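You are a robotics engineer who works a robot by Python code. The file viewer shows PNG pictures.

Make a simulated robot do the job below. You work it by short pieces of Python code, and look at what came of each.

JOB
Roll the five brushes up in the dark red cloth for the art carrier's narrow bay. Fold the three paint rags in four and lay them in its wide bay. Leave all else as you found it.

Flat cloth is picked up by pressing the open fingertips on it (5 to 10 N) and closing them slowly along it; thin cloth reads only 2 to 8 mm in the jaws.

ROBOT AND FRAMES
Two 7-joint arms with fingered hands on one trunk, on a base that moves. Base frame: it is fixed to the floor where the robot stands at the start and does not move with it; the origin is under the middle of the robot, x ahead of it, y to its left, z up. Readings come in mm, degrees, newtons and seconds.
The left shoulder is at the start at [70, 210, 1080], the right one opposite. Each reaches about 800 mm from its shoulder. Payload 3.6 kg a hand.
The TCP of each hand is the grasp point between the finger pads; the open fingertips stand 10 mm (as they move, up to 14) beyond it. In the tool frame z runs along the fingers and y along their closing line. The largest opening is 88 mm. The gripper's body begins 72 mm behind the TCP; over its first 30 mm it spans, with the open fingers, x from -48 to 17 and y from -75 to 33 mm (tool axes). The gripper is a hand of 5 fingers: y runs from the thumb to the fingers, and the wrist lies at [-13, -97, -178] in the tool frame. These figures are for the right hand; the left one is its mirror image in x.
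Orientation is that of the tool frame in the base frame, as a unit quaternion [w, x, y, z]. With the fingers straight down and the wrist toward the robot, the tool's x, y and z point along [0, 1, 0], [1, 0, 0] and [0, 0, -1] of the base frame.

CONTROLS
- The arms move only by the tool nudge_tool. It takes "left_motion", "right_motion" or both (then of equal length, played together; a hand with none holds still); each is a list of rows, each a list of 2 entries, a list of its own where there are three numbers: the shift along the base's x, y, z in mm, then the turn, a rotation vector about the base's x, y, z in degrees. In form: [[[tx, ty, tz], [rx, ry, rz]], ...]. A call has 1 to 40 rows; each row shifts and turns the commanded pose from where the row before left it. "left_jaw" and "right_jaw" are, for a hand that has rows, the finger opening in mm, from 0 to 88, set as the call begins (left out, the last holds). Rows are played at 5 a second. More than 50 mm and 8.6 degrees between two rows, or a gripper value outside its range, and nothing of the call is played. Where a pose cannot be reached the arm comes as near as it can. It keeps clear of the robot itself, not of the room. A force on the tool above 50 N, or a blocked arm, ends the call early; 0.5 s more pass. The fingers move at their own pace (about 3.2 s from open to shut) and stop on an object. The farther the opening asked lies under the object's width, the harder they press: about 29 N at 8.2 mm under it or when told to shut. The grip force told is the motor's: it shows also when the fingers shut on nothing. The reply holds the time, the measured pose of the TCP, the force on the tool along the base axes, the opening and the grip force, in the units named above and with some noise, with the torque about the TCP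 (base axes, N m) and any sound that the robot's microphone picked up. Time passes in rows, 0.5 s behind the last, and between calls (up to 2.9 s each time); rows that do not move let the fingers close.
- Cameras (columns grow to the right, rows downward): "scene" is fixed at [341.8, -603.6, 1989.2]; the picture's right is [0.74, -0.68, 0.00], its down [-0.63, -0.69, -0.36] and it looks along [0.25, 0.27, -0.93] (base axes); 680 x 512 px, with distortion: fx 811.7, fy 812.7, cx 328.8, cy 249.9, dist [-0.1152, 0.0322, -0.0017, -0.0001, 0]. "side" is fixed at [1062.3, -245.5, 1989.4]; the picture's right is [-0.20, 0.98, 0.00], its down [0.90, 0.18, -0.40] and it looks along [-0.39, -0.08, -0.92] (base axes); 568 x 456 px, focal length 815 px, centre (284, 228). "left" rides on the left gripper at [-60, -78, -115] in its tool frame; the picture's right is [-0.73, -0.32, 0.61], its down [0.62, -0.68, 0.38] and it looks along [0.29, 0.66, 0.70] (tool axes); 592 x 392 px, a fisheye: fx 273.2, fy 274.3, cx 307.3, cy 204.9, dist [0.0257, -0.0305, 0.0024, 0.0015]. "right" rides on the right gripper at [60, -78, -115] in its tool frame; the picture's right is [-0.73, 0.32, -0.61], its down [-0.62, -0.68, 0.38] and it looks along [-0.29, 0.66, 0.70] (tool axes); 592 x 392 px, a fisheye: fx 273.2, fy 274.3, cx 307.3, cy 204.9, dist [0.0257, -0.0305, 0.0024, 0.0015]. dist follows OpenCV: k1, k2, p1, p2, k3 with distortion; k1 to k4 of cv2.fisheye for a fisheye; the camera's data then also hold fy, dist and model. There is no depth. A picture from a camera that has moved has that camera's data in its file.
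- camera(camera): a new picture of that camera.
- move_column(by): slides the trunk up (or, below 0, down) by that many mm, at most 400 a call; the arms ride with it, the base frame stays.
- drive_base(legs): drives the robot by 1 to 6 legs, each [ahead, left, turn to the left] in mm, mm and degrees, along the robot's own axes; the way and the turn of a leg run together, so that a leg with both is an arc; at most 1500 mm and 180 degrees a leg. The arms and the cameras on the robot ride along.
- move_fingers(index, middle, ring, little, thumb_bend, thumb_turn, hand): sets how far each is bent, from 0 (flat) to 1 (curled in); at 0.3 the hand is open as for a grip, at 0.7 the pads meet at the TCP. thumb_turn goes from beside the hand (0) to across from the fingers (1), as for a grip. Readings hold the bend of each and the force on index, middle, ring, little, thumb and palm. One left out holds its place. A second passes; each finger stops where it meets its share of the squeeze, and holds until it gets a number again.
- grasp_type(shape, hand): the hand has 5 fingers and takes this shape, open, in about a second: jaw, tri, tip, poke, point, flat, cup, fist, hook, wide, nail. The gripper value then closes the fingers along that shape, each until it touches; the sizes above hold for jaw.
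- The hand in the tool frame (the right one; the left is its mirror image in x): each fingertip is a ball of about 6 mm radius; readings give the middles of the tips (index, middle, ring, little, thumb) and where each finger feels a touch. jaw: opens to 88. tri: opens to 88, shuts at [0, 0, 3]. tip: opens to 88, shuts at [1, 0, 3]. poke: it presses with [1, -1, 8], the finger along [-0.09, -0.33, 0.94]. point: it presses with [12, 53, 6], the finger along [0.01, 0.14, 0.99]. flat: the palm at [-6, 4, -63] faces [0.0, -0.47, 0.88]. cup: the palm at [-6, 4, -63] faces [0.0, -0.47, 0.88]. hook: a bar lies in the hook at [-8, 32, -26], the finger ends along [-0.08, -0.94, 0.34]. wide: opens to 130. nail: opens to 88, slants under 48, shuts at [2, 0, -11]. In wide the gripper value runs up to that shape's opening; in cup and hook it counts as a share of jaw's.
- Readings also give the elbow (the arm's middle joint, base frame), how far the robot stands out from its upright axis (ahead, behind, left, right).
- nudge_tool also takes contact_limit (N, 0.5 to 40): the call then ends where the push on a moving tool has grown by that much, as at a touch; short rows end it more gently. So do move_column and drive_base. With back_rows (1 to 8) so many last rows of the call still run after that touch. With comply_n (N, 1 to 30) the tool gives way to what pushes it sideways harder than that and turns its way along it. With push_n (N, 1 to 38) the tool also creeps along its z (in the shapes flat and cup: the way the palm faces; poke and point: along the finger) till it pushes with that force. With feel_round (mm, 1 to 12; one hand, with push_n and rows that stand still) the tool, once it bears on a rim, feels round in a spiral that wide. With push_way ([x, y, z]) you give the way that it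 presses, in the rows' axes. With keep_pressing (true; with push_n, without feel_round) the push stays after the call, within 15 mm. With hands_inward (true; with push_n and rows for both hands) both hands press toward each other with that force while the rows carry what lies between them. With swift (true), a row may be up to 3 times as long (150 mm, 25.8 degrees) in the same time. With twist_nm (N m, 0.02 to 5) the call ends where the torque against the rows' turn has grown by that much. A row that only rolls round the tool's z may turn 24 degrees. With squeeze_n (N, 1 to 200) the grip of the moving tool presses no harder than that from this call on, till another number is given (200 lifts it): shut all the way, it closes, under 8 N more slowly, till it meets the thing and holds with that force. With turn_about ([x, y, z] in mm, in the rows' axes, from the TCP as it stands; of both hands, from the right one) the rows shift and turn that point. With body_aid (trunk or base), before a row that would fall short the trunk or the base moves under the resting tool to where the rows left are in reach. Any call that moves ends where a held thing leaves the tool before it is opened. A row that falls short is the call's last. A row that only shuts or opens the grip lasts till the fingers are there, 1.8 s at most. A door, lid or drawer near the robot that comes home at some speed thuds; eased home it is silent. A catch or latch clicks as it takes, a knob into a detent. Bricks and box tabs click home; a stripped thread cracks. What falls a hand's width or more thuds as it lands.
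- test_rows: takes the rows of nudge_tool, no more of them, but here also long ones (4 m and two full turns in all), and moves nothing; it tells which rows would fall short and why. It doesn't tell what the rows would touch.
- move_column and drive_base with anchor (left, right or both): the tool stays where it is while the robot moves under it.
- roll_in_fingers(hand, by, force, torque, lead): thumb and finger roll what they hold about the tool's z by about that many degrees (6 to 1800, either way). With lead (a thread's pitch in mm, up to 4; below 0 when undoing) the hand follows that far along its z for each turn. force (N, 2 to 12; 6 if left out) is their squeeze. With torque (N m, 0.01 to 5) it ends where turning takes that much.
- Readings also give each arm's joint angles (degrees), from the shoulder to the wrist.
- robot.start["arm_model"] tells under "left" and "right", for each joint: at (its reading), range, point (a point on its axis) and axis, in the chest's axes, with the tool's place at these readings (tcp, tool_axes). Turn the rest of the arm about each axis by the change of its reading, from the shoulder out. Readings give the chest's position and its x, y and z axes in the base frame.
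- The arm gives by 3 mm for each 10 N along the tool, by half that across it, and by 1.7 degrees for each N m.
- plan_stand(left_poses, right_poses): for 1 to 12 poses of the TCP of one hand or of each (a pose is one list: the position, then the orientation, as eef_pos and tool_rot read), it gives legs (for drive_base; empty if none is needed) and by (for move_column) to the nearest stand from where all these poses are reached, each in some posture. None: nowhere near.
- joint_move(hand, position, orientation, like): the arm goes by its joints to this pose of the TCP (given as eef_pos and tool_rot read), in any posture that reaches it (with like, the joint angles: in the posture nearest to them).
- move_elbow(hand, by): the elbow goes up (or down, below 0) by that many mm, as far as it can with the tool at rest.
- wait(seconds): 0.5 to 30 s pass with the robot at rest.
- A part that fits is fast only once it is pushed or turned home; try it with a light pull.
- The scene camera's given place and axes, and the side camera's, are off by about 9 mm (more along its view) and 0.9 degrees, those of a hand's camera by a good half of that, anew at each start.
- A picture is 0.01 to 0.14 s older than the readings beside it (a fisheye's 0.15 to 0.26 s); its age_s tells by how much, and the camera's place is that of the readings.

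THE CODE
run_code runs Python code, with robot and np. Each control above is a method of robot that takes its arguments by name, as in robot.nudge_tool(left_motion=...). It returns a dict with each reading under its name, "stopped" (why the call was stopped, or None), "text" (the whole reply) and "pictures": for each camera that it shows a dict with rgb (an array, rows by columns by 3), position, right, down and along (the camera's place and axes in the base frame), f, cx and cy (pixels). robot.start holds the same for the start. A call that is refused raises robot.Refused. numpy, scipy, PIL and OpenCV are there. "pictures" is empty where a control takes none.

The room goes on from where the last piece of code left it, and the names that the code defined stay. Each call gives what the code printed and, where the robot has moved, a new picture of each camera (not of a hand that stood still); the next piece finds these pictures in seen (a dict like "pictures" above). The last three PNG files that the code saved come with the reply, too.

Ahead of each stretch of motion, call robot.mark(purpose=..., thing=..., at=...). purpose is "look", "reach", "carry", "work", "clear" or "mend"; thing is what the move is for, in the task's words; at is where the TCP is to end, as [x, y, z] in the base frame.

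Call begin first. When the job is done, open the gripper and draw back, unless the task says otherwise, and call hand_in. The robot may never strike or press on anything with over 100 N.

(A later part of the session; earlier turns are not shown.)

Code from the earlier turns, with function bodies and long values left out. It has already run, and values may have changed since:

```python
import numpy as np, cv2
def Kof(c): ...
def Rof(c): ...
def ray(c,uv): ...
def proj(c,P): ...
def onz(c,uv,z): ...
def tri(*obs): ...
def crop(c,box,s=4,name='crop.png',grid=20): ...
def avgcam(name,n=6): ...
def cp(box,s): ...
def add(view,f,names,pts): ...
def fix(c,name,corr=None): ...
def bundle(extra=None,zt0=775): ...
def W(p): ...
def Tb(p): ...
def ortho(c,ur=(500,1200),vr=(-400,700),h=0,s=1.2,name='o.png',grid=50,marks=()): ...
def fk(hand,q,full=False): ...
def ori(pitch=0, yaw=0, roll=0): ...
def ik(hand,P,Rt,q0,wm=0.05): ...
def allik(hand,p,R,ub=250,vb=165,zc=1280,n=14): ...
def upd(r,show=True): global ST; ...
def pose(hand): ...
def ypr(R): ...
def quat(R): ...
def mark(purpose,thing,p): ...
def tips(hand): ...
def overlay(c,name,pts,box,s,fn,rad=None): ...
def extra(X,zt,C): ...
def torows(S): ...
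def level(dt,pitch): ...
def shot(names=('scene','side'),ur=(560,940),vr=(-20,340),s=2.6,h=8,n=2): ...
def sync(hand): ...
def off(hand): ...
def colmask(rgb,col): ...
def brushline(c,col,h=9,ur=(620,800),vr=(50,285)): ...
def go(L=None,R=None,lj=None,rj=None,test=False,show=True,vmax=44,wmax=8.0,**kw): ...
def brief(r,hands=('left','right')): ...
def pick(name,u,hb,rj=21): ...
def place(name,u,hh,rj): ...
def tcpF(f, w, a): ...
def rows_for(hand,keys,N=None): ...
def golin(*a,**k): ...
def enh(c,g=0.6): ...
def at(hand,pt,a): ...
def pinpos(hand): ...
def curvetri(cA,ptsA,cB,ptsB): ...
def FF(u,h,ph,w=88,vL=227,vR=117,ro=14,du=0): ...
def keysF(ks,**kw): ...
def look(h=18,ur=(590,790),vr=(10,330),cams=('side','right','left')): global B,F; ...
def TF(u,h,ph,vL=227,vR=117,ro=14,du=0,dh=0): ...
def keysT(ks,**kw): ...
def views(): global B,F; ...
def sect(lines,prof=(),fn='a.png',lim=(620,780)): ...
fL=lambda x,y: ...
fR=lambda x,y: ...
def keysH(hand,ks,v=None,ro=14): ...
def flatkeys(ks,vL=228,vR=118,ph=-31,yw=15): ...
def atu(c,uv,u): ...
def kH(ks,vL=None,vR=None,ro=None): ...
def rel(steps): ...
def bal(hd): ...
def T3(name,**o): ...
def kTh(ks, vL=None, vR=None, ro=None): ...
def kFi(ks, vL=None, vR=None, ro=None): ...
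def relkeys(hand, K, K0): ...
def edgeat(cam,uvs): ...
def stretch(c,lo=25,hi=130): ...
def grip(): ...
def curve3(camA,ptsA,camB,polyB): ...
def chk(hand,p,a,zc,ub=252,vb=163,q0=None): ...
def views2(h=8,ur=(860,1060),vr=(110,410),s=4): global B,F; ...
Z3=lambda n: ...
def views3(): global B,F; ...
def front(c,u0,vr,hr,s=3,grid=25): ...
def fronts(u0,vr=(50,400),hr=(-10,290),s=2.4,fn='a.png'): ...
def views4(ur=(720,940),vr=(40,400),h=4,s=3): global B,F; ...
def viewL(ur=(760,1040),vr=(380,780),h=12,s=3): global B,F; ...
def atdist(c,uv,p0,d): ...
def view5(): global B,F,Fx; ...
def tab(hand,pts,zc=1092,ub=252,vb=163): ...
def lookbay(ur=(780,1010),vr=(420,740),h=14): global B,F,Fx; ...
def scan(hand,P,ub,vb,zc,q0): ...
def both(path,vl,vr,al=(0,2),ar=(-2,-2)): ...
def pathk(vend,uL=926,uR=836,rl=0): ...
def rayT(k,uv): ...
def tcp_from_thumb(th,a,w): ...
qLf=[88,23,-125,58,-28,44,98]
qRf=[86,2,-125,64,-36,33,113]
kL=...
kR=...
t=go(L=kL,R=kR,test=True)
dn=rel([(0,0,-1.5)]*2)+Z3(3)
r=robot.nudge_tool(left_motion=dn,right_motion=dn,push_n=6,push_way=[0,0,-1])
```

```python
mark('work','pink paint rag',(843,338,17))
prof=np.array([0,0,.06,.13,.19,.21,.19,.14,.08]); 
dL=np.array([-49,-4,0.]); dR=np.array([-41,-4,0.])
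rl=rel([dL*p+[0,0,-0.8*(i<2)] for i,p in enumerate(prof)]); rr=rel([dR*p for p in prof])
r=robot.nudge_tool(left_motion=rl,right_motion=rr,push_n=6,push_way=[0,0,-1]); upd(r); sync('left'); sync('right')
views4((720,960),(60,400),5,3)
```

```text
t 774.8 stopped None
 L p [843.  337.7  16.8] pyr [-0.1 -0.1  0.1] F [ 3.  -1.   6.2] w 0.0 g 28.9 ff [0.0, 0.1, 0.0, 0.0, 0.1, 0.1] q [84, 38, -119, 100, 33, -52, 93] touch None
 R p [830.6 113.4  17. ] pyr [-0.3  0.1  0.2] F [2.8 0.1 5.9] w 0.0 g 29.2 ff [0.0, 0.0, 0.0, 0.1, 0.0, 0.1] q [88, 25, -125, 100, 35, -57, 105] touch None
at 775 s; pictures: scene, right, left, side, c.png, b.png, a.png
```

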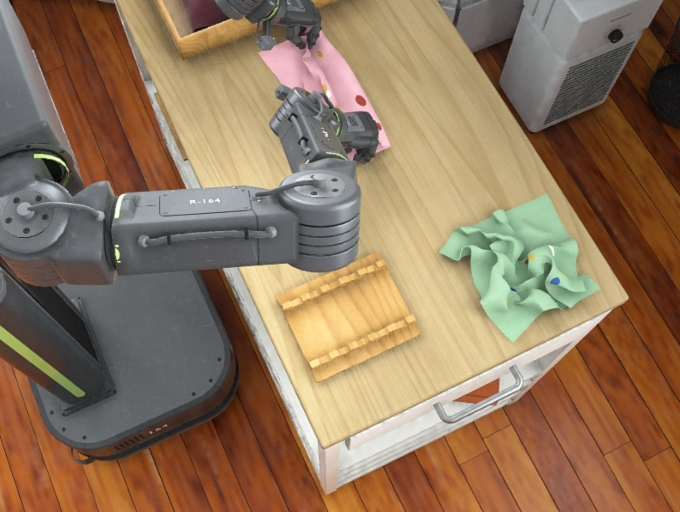

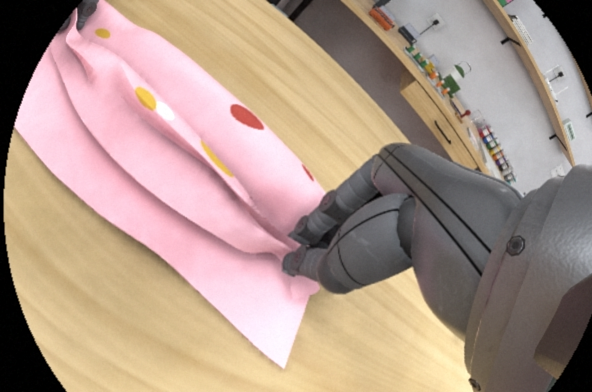

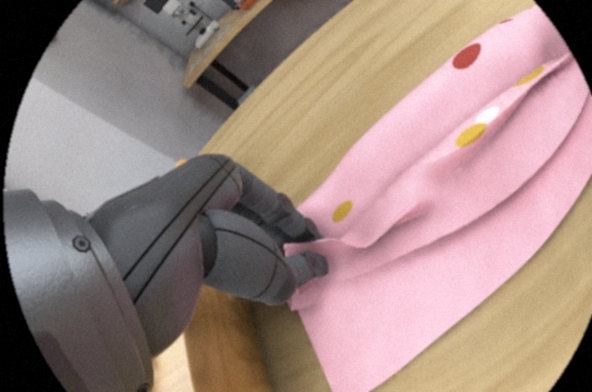

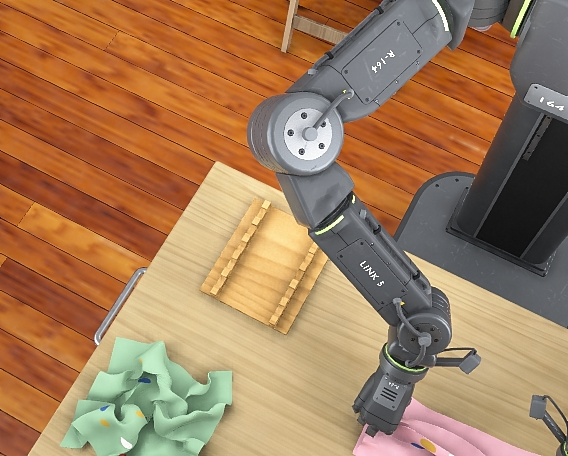

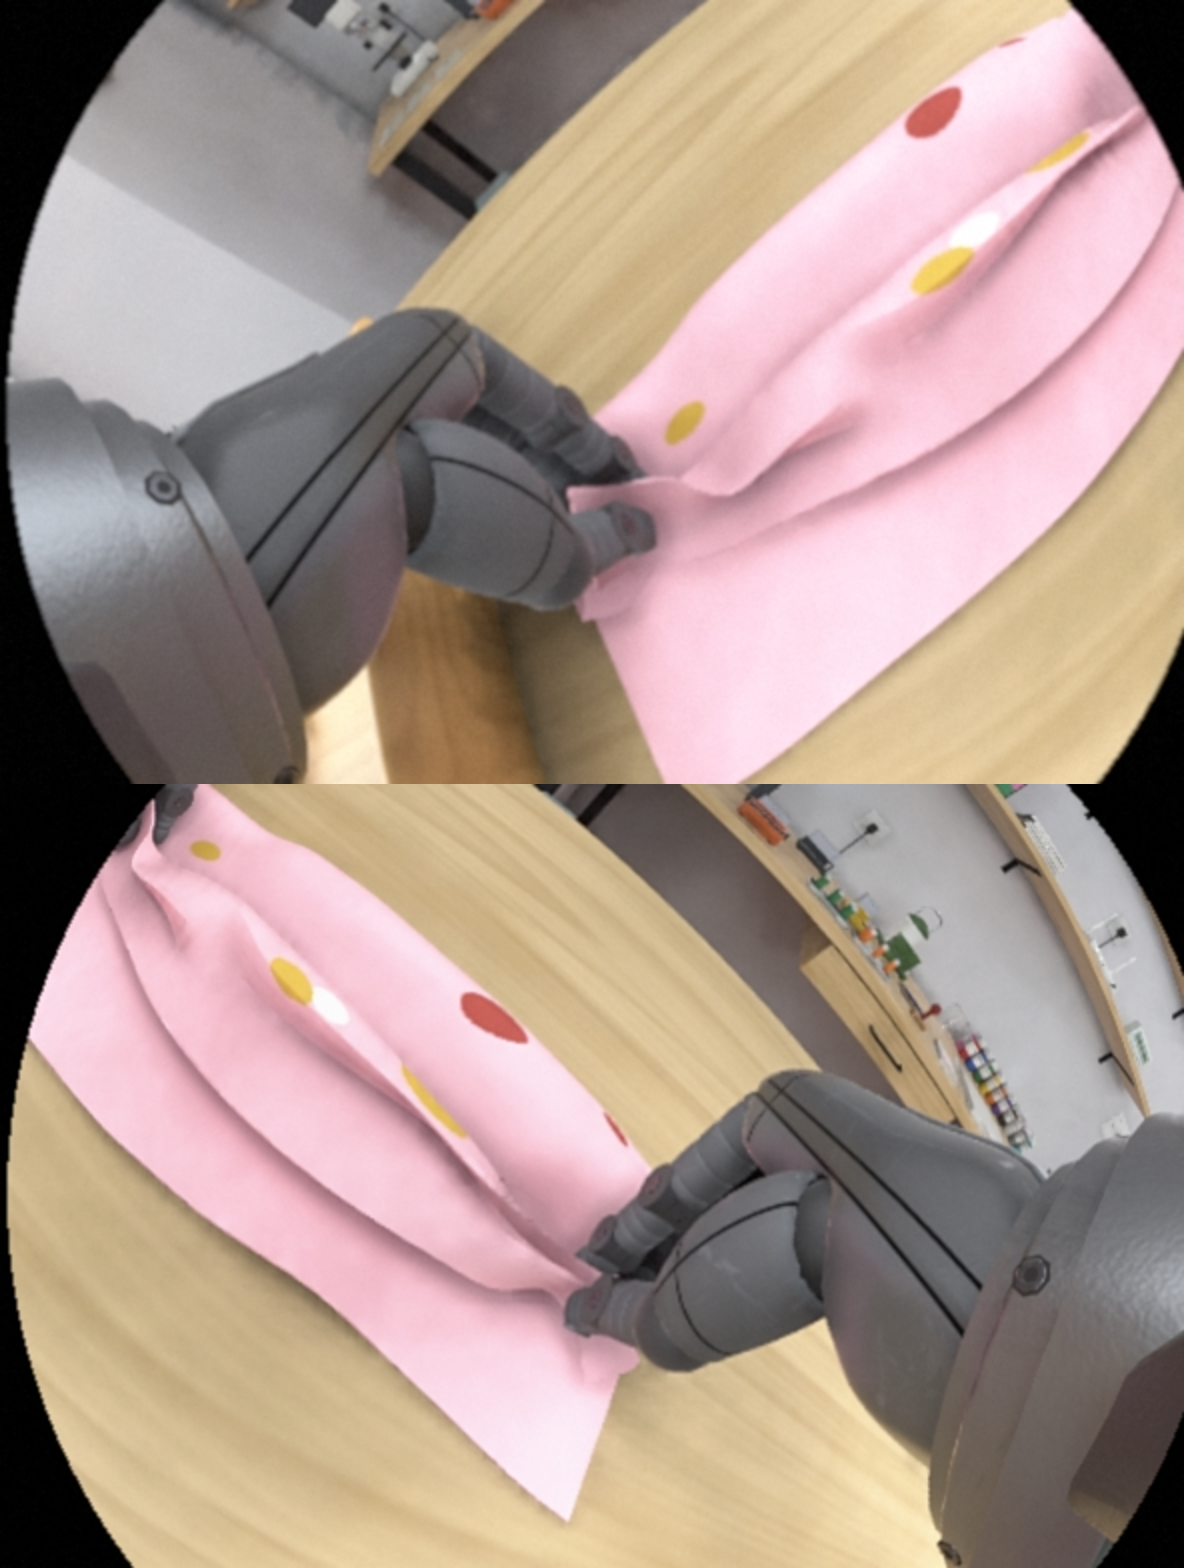

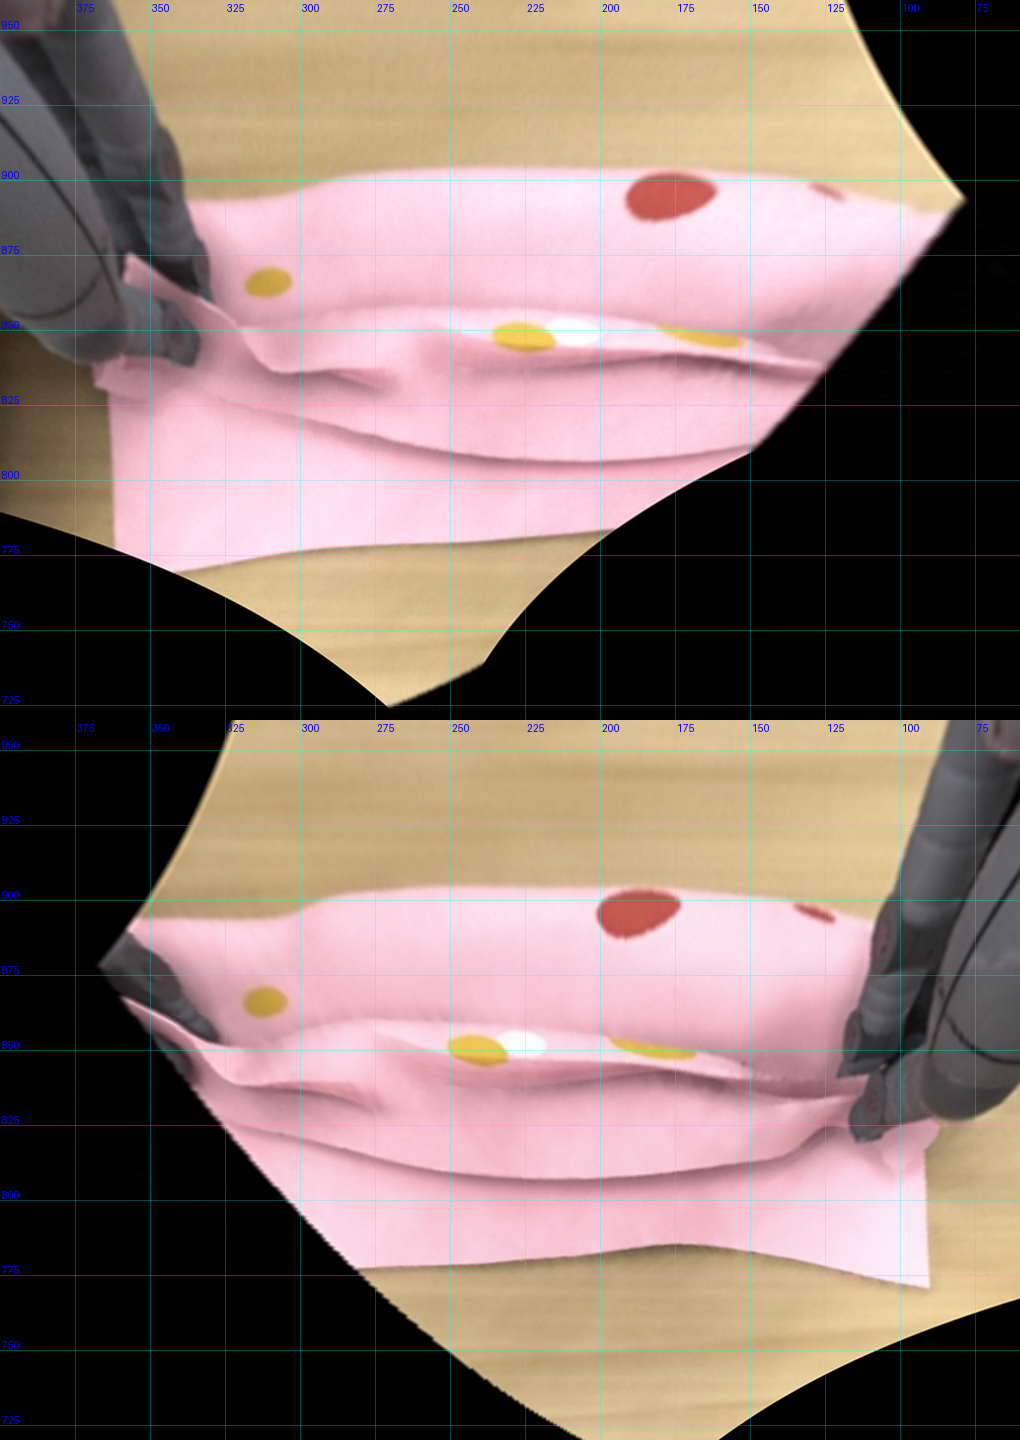

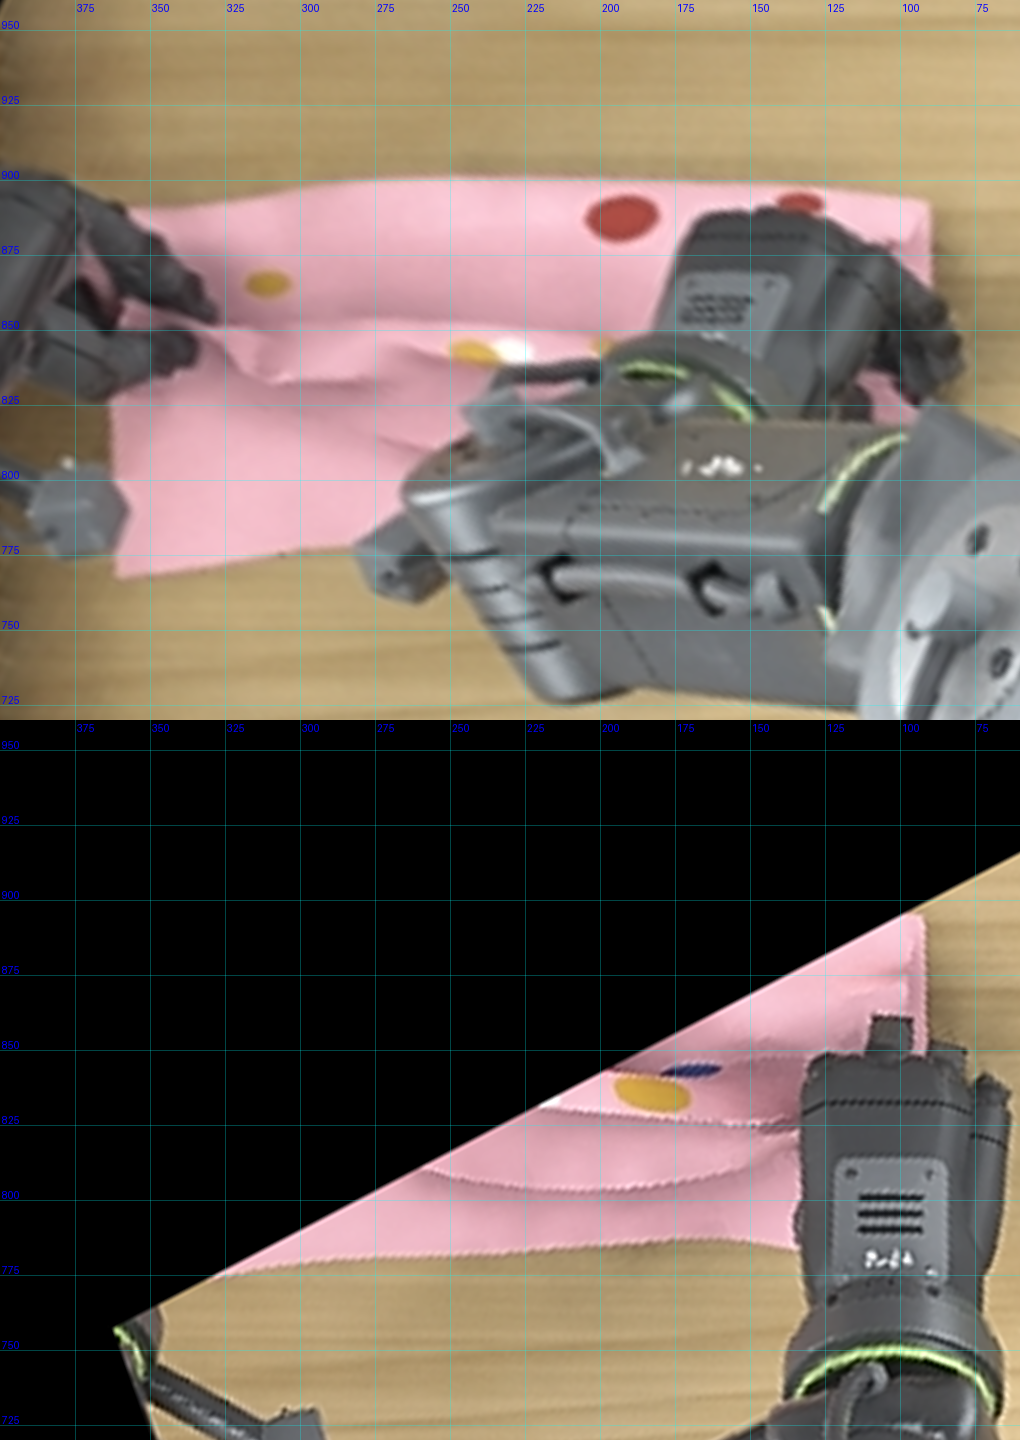

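```python
mark('work','pink paint rag',(846,338,34))
kL=[(2,(850,338,40),(0,0,0)),(5,(888,338,64),(-3,0,0)),(8,(926,338,56),(-5,0,0)),(11,(900,338,61),(-3,0,0)),(14,(866,338,50),(0,0,0)),(17,(847,338,35),(0,0,0))]
kR=[(2,(840,114,42),(0,0,0)),(5,(884,114,70),(-3,0,0)),(8,(928,114,60),(-5,0,0)),(11,(900,114,64),(-3,0,0)),(14,(865,114,52),(0,0,0)),(17,(845,114,35),(0,0,0))]
t=go(L=kL,R=kR,test=True)
if 'every row' in t['text']:
    r=go(L=kL,R=kR)
views4((720,960),(60,400),5,3)
```

```text
17 every row is in reach
left fingertips at the last pose, as now bent (base frame): [[915.0, 63.0, 827.0], [915.0, 76.0, 828.0], [915.0, 94.0, 831.0], [920.0, 105.0, 841.0], [904.0, 70.0, 830.0]]
right fingertips at the last pose, as now bent (base frame): [[844.0, -138.0, 826.0], [841.0, -152.0, 826.0], [832.0, -164.0, 831.0], [829.0, -177.0, 841.0], [832.0, -139.0, 828.0]]
t 778.7 stopped None
 L p [846.3 337.9  35.2] pyr [ 0.2  0.1 -0. ] F [1.2 0.6 0.9] w 0.0 g 28.8 ff [0.0, 0.1, 0.0, 0.0, 0.0, 0.0] q [86, 38, -119, 102, 36, -53, 92] touch None
 R p [844.3 113.6  34.3] pyr [ 0.3 -0.1 -0.2] F [ 1.2 -0.6  0.2] w 0.0 g 28.9 ff [0.0, 0.0, 0.1, 0.1, 0.0, 0.0] q [91, 24, -124, 98, 40, -56, 102] touch None
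at 779 s; pictures: scene, right, left, side, c.png, b.png, a.png
```

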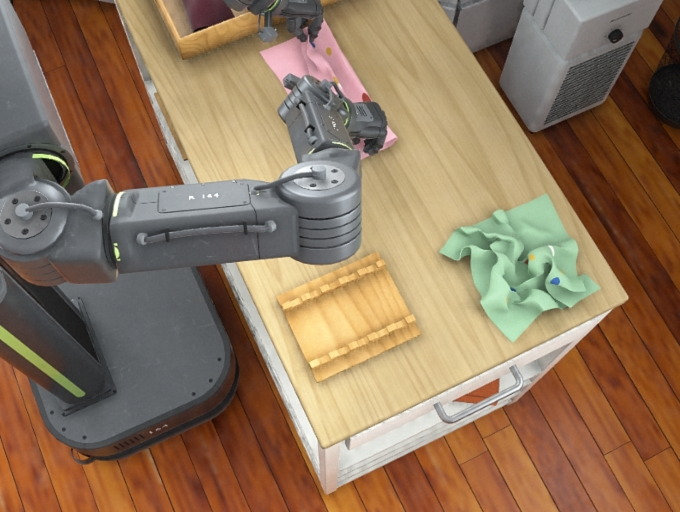

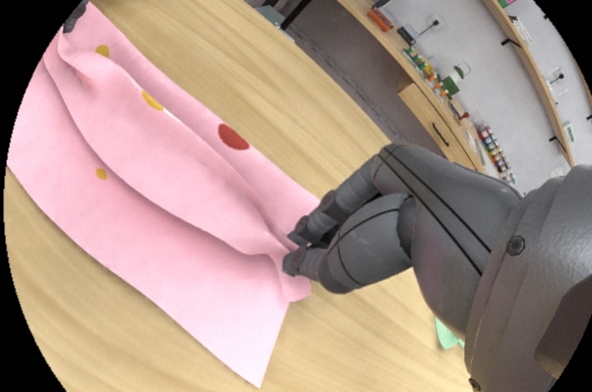

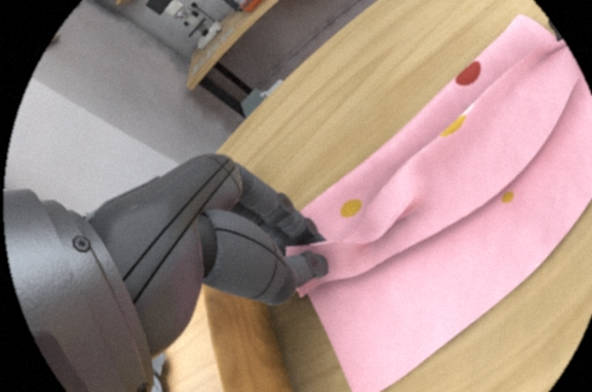

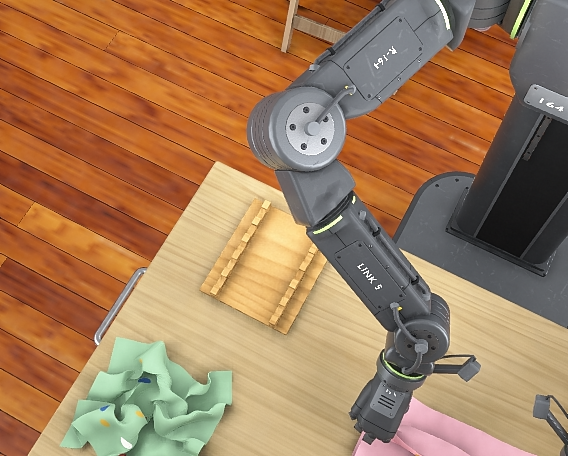

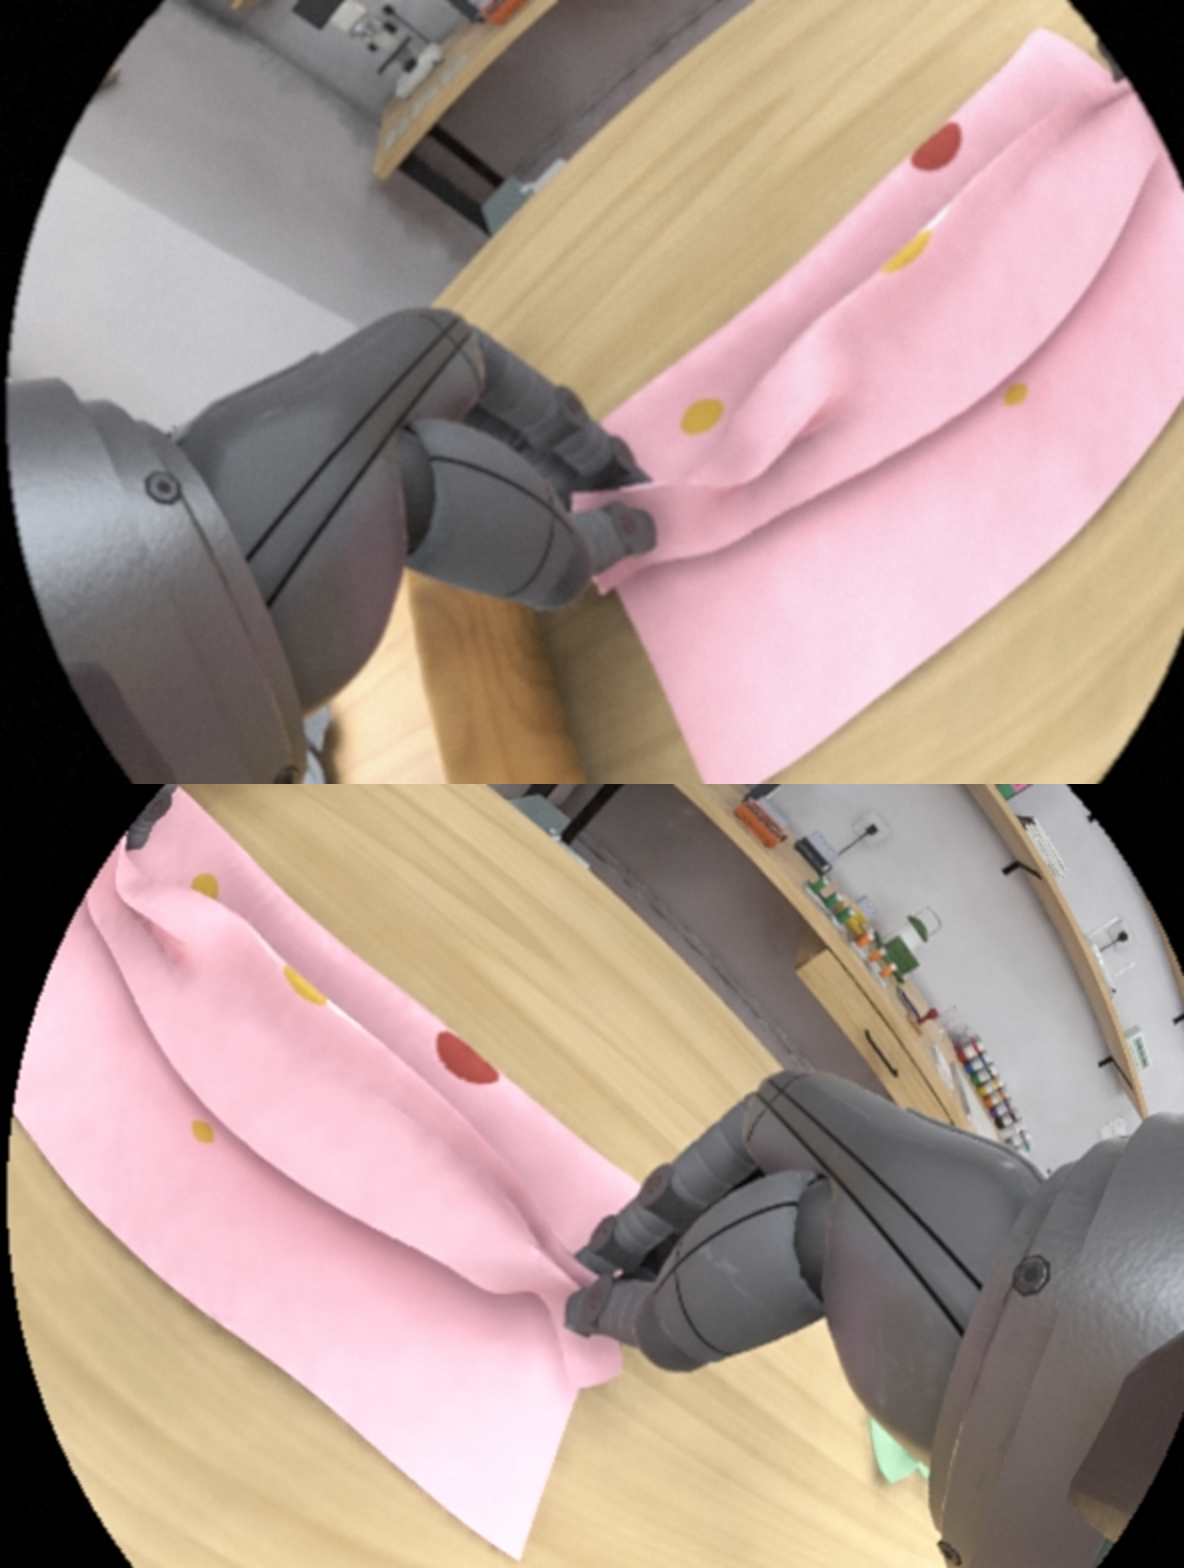

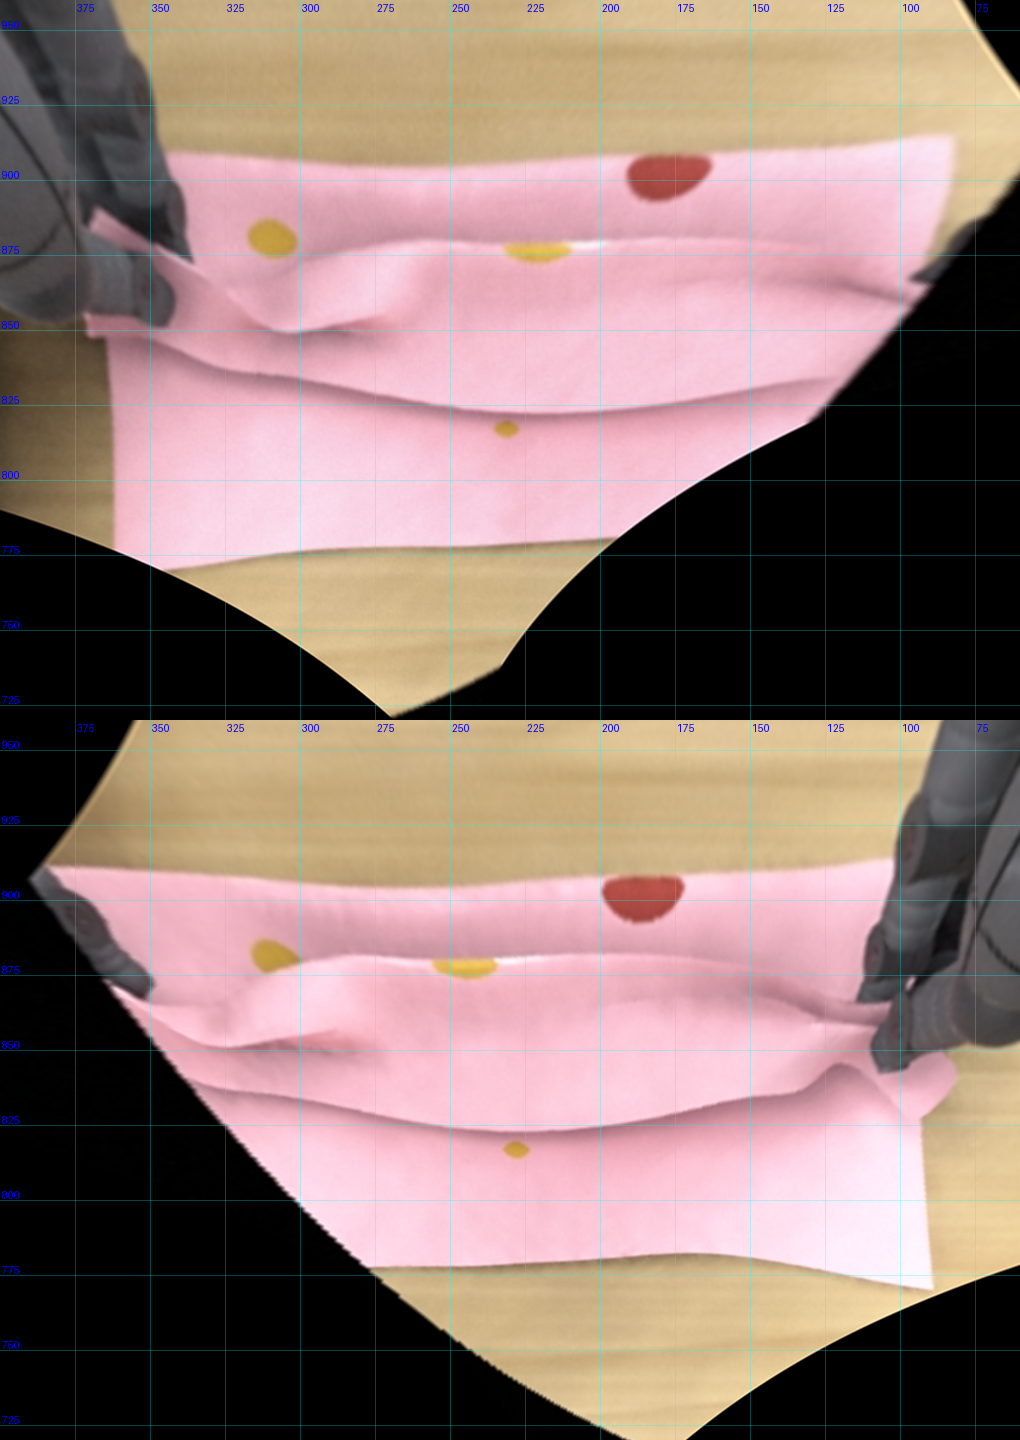

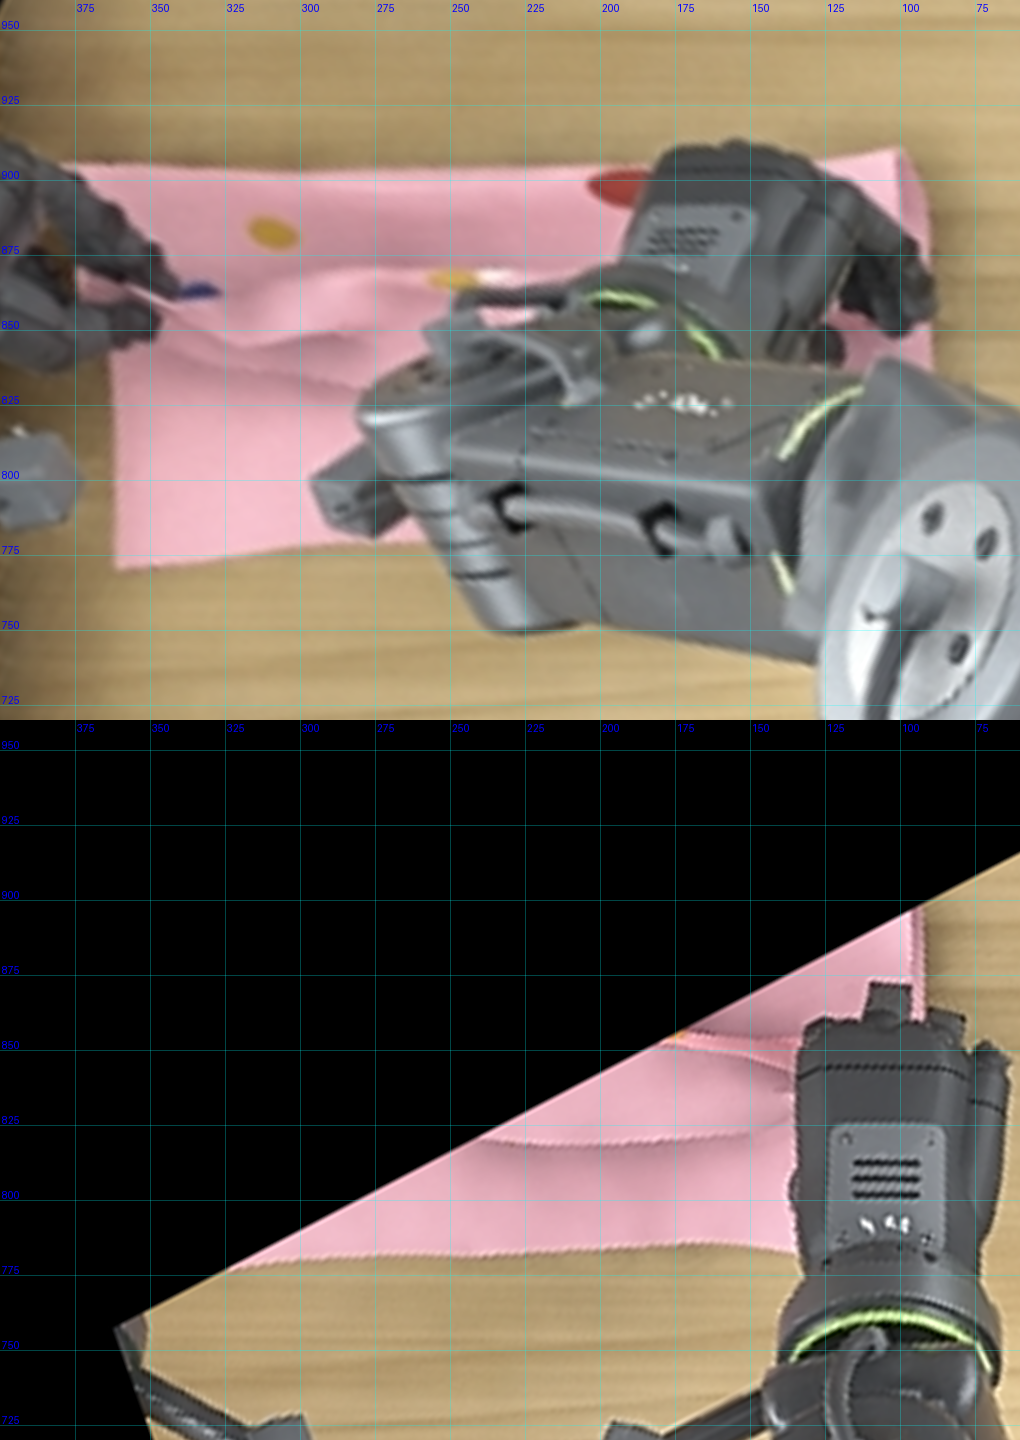

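```python
mark('clear','pink paint rag',(826,338,90))
kL=[(4,(835,338,37),(0,0,0)),(7,(826,338,50),(0,0,0)),(11,(828,338,92),(0,-4,0))]
kR=[(4,(833,114,37),(0,0,0)),(7,(824,114,50),(0,0,0)),(11,(822,114,92),(0,4,0))]
r=go(L=kL,R=kR,lj=56,rj=50)
views4((720,960),(60,400),5,3)
```

```text
t 781.3 stopped None
 L p [827.6 337.4  91.9] pyr [ 0.1 -4.  -0.1] F [0.7 0.5 0.8] w 55.2 g 0.0 ff [0.0, 0.0, 0.0, 0.0, 0.0, 0.0] q [94, 43, -118, 112, 42, -55, 86] touch None
 R p [820.4 113.4  90.7] pyr [ 0.3  3.8 -0.2] F [ 0.7 -1.  -0.8] w 49.0 g 0.0 ff [0.0, 0.0, 0.0, 0.0, 0.1, 0.0] q [98, 29, -122, 110, 44, -59, 98] touch None
at 781 s; pictures: scene, right, left, side, c.png, b.png, a.png
```

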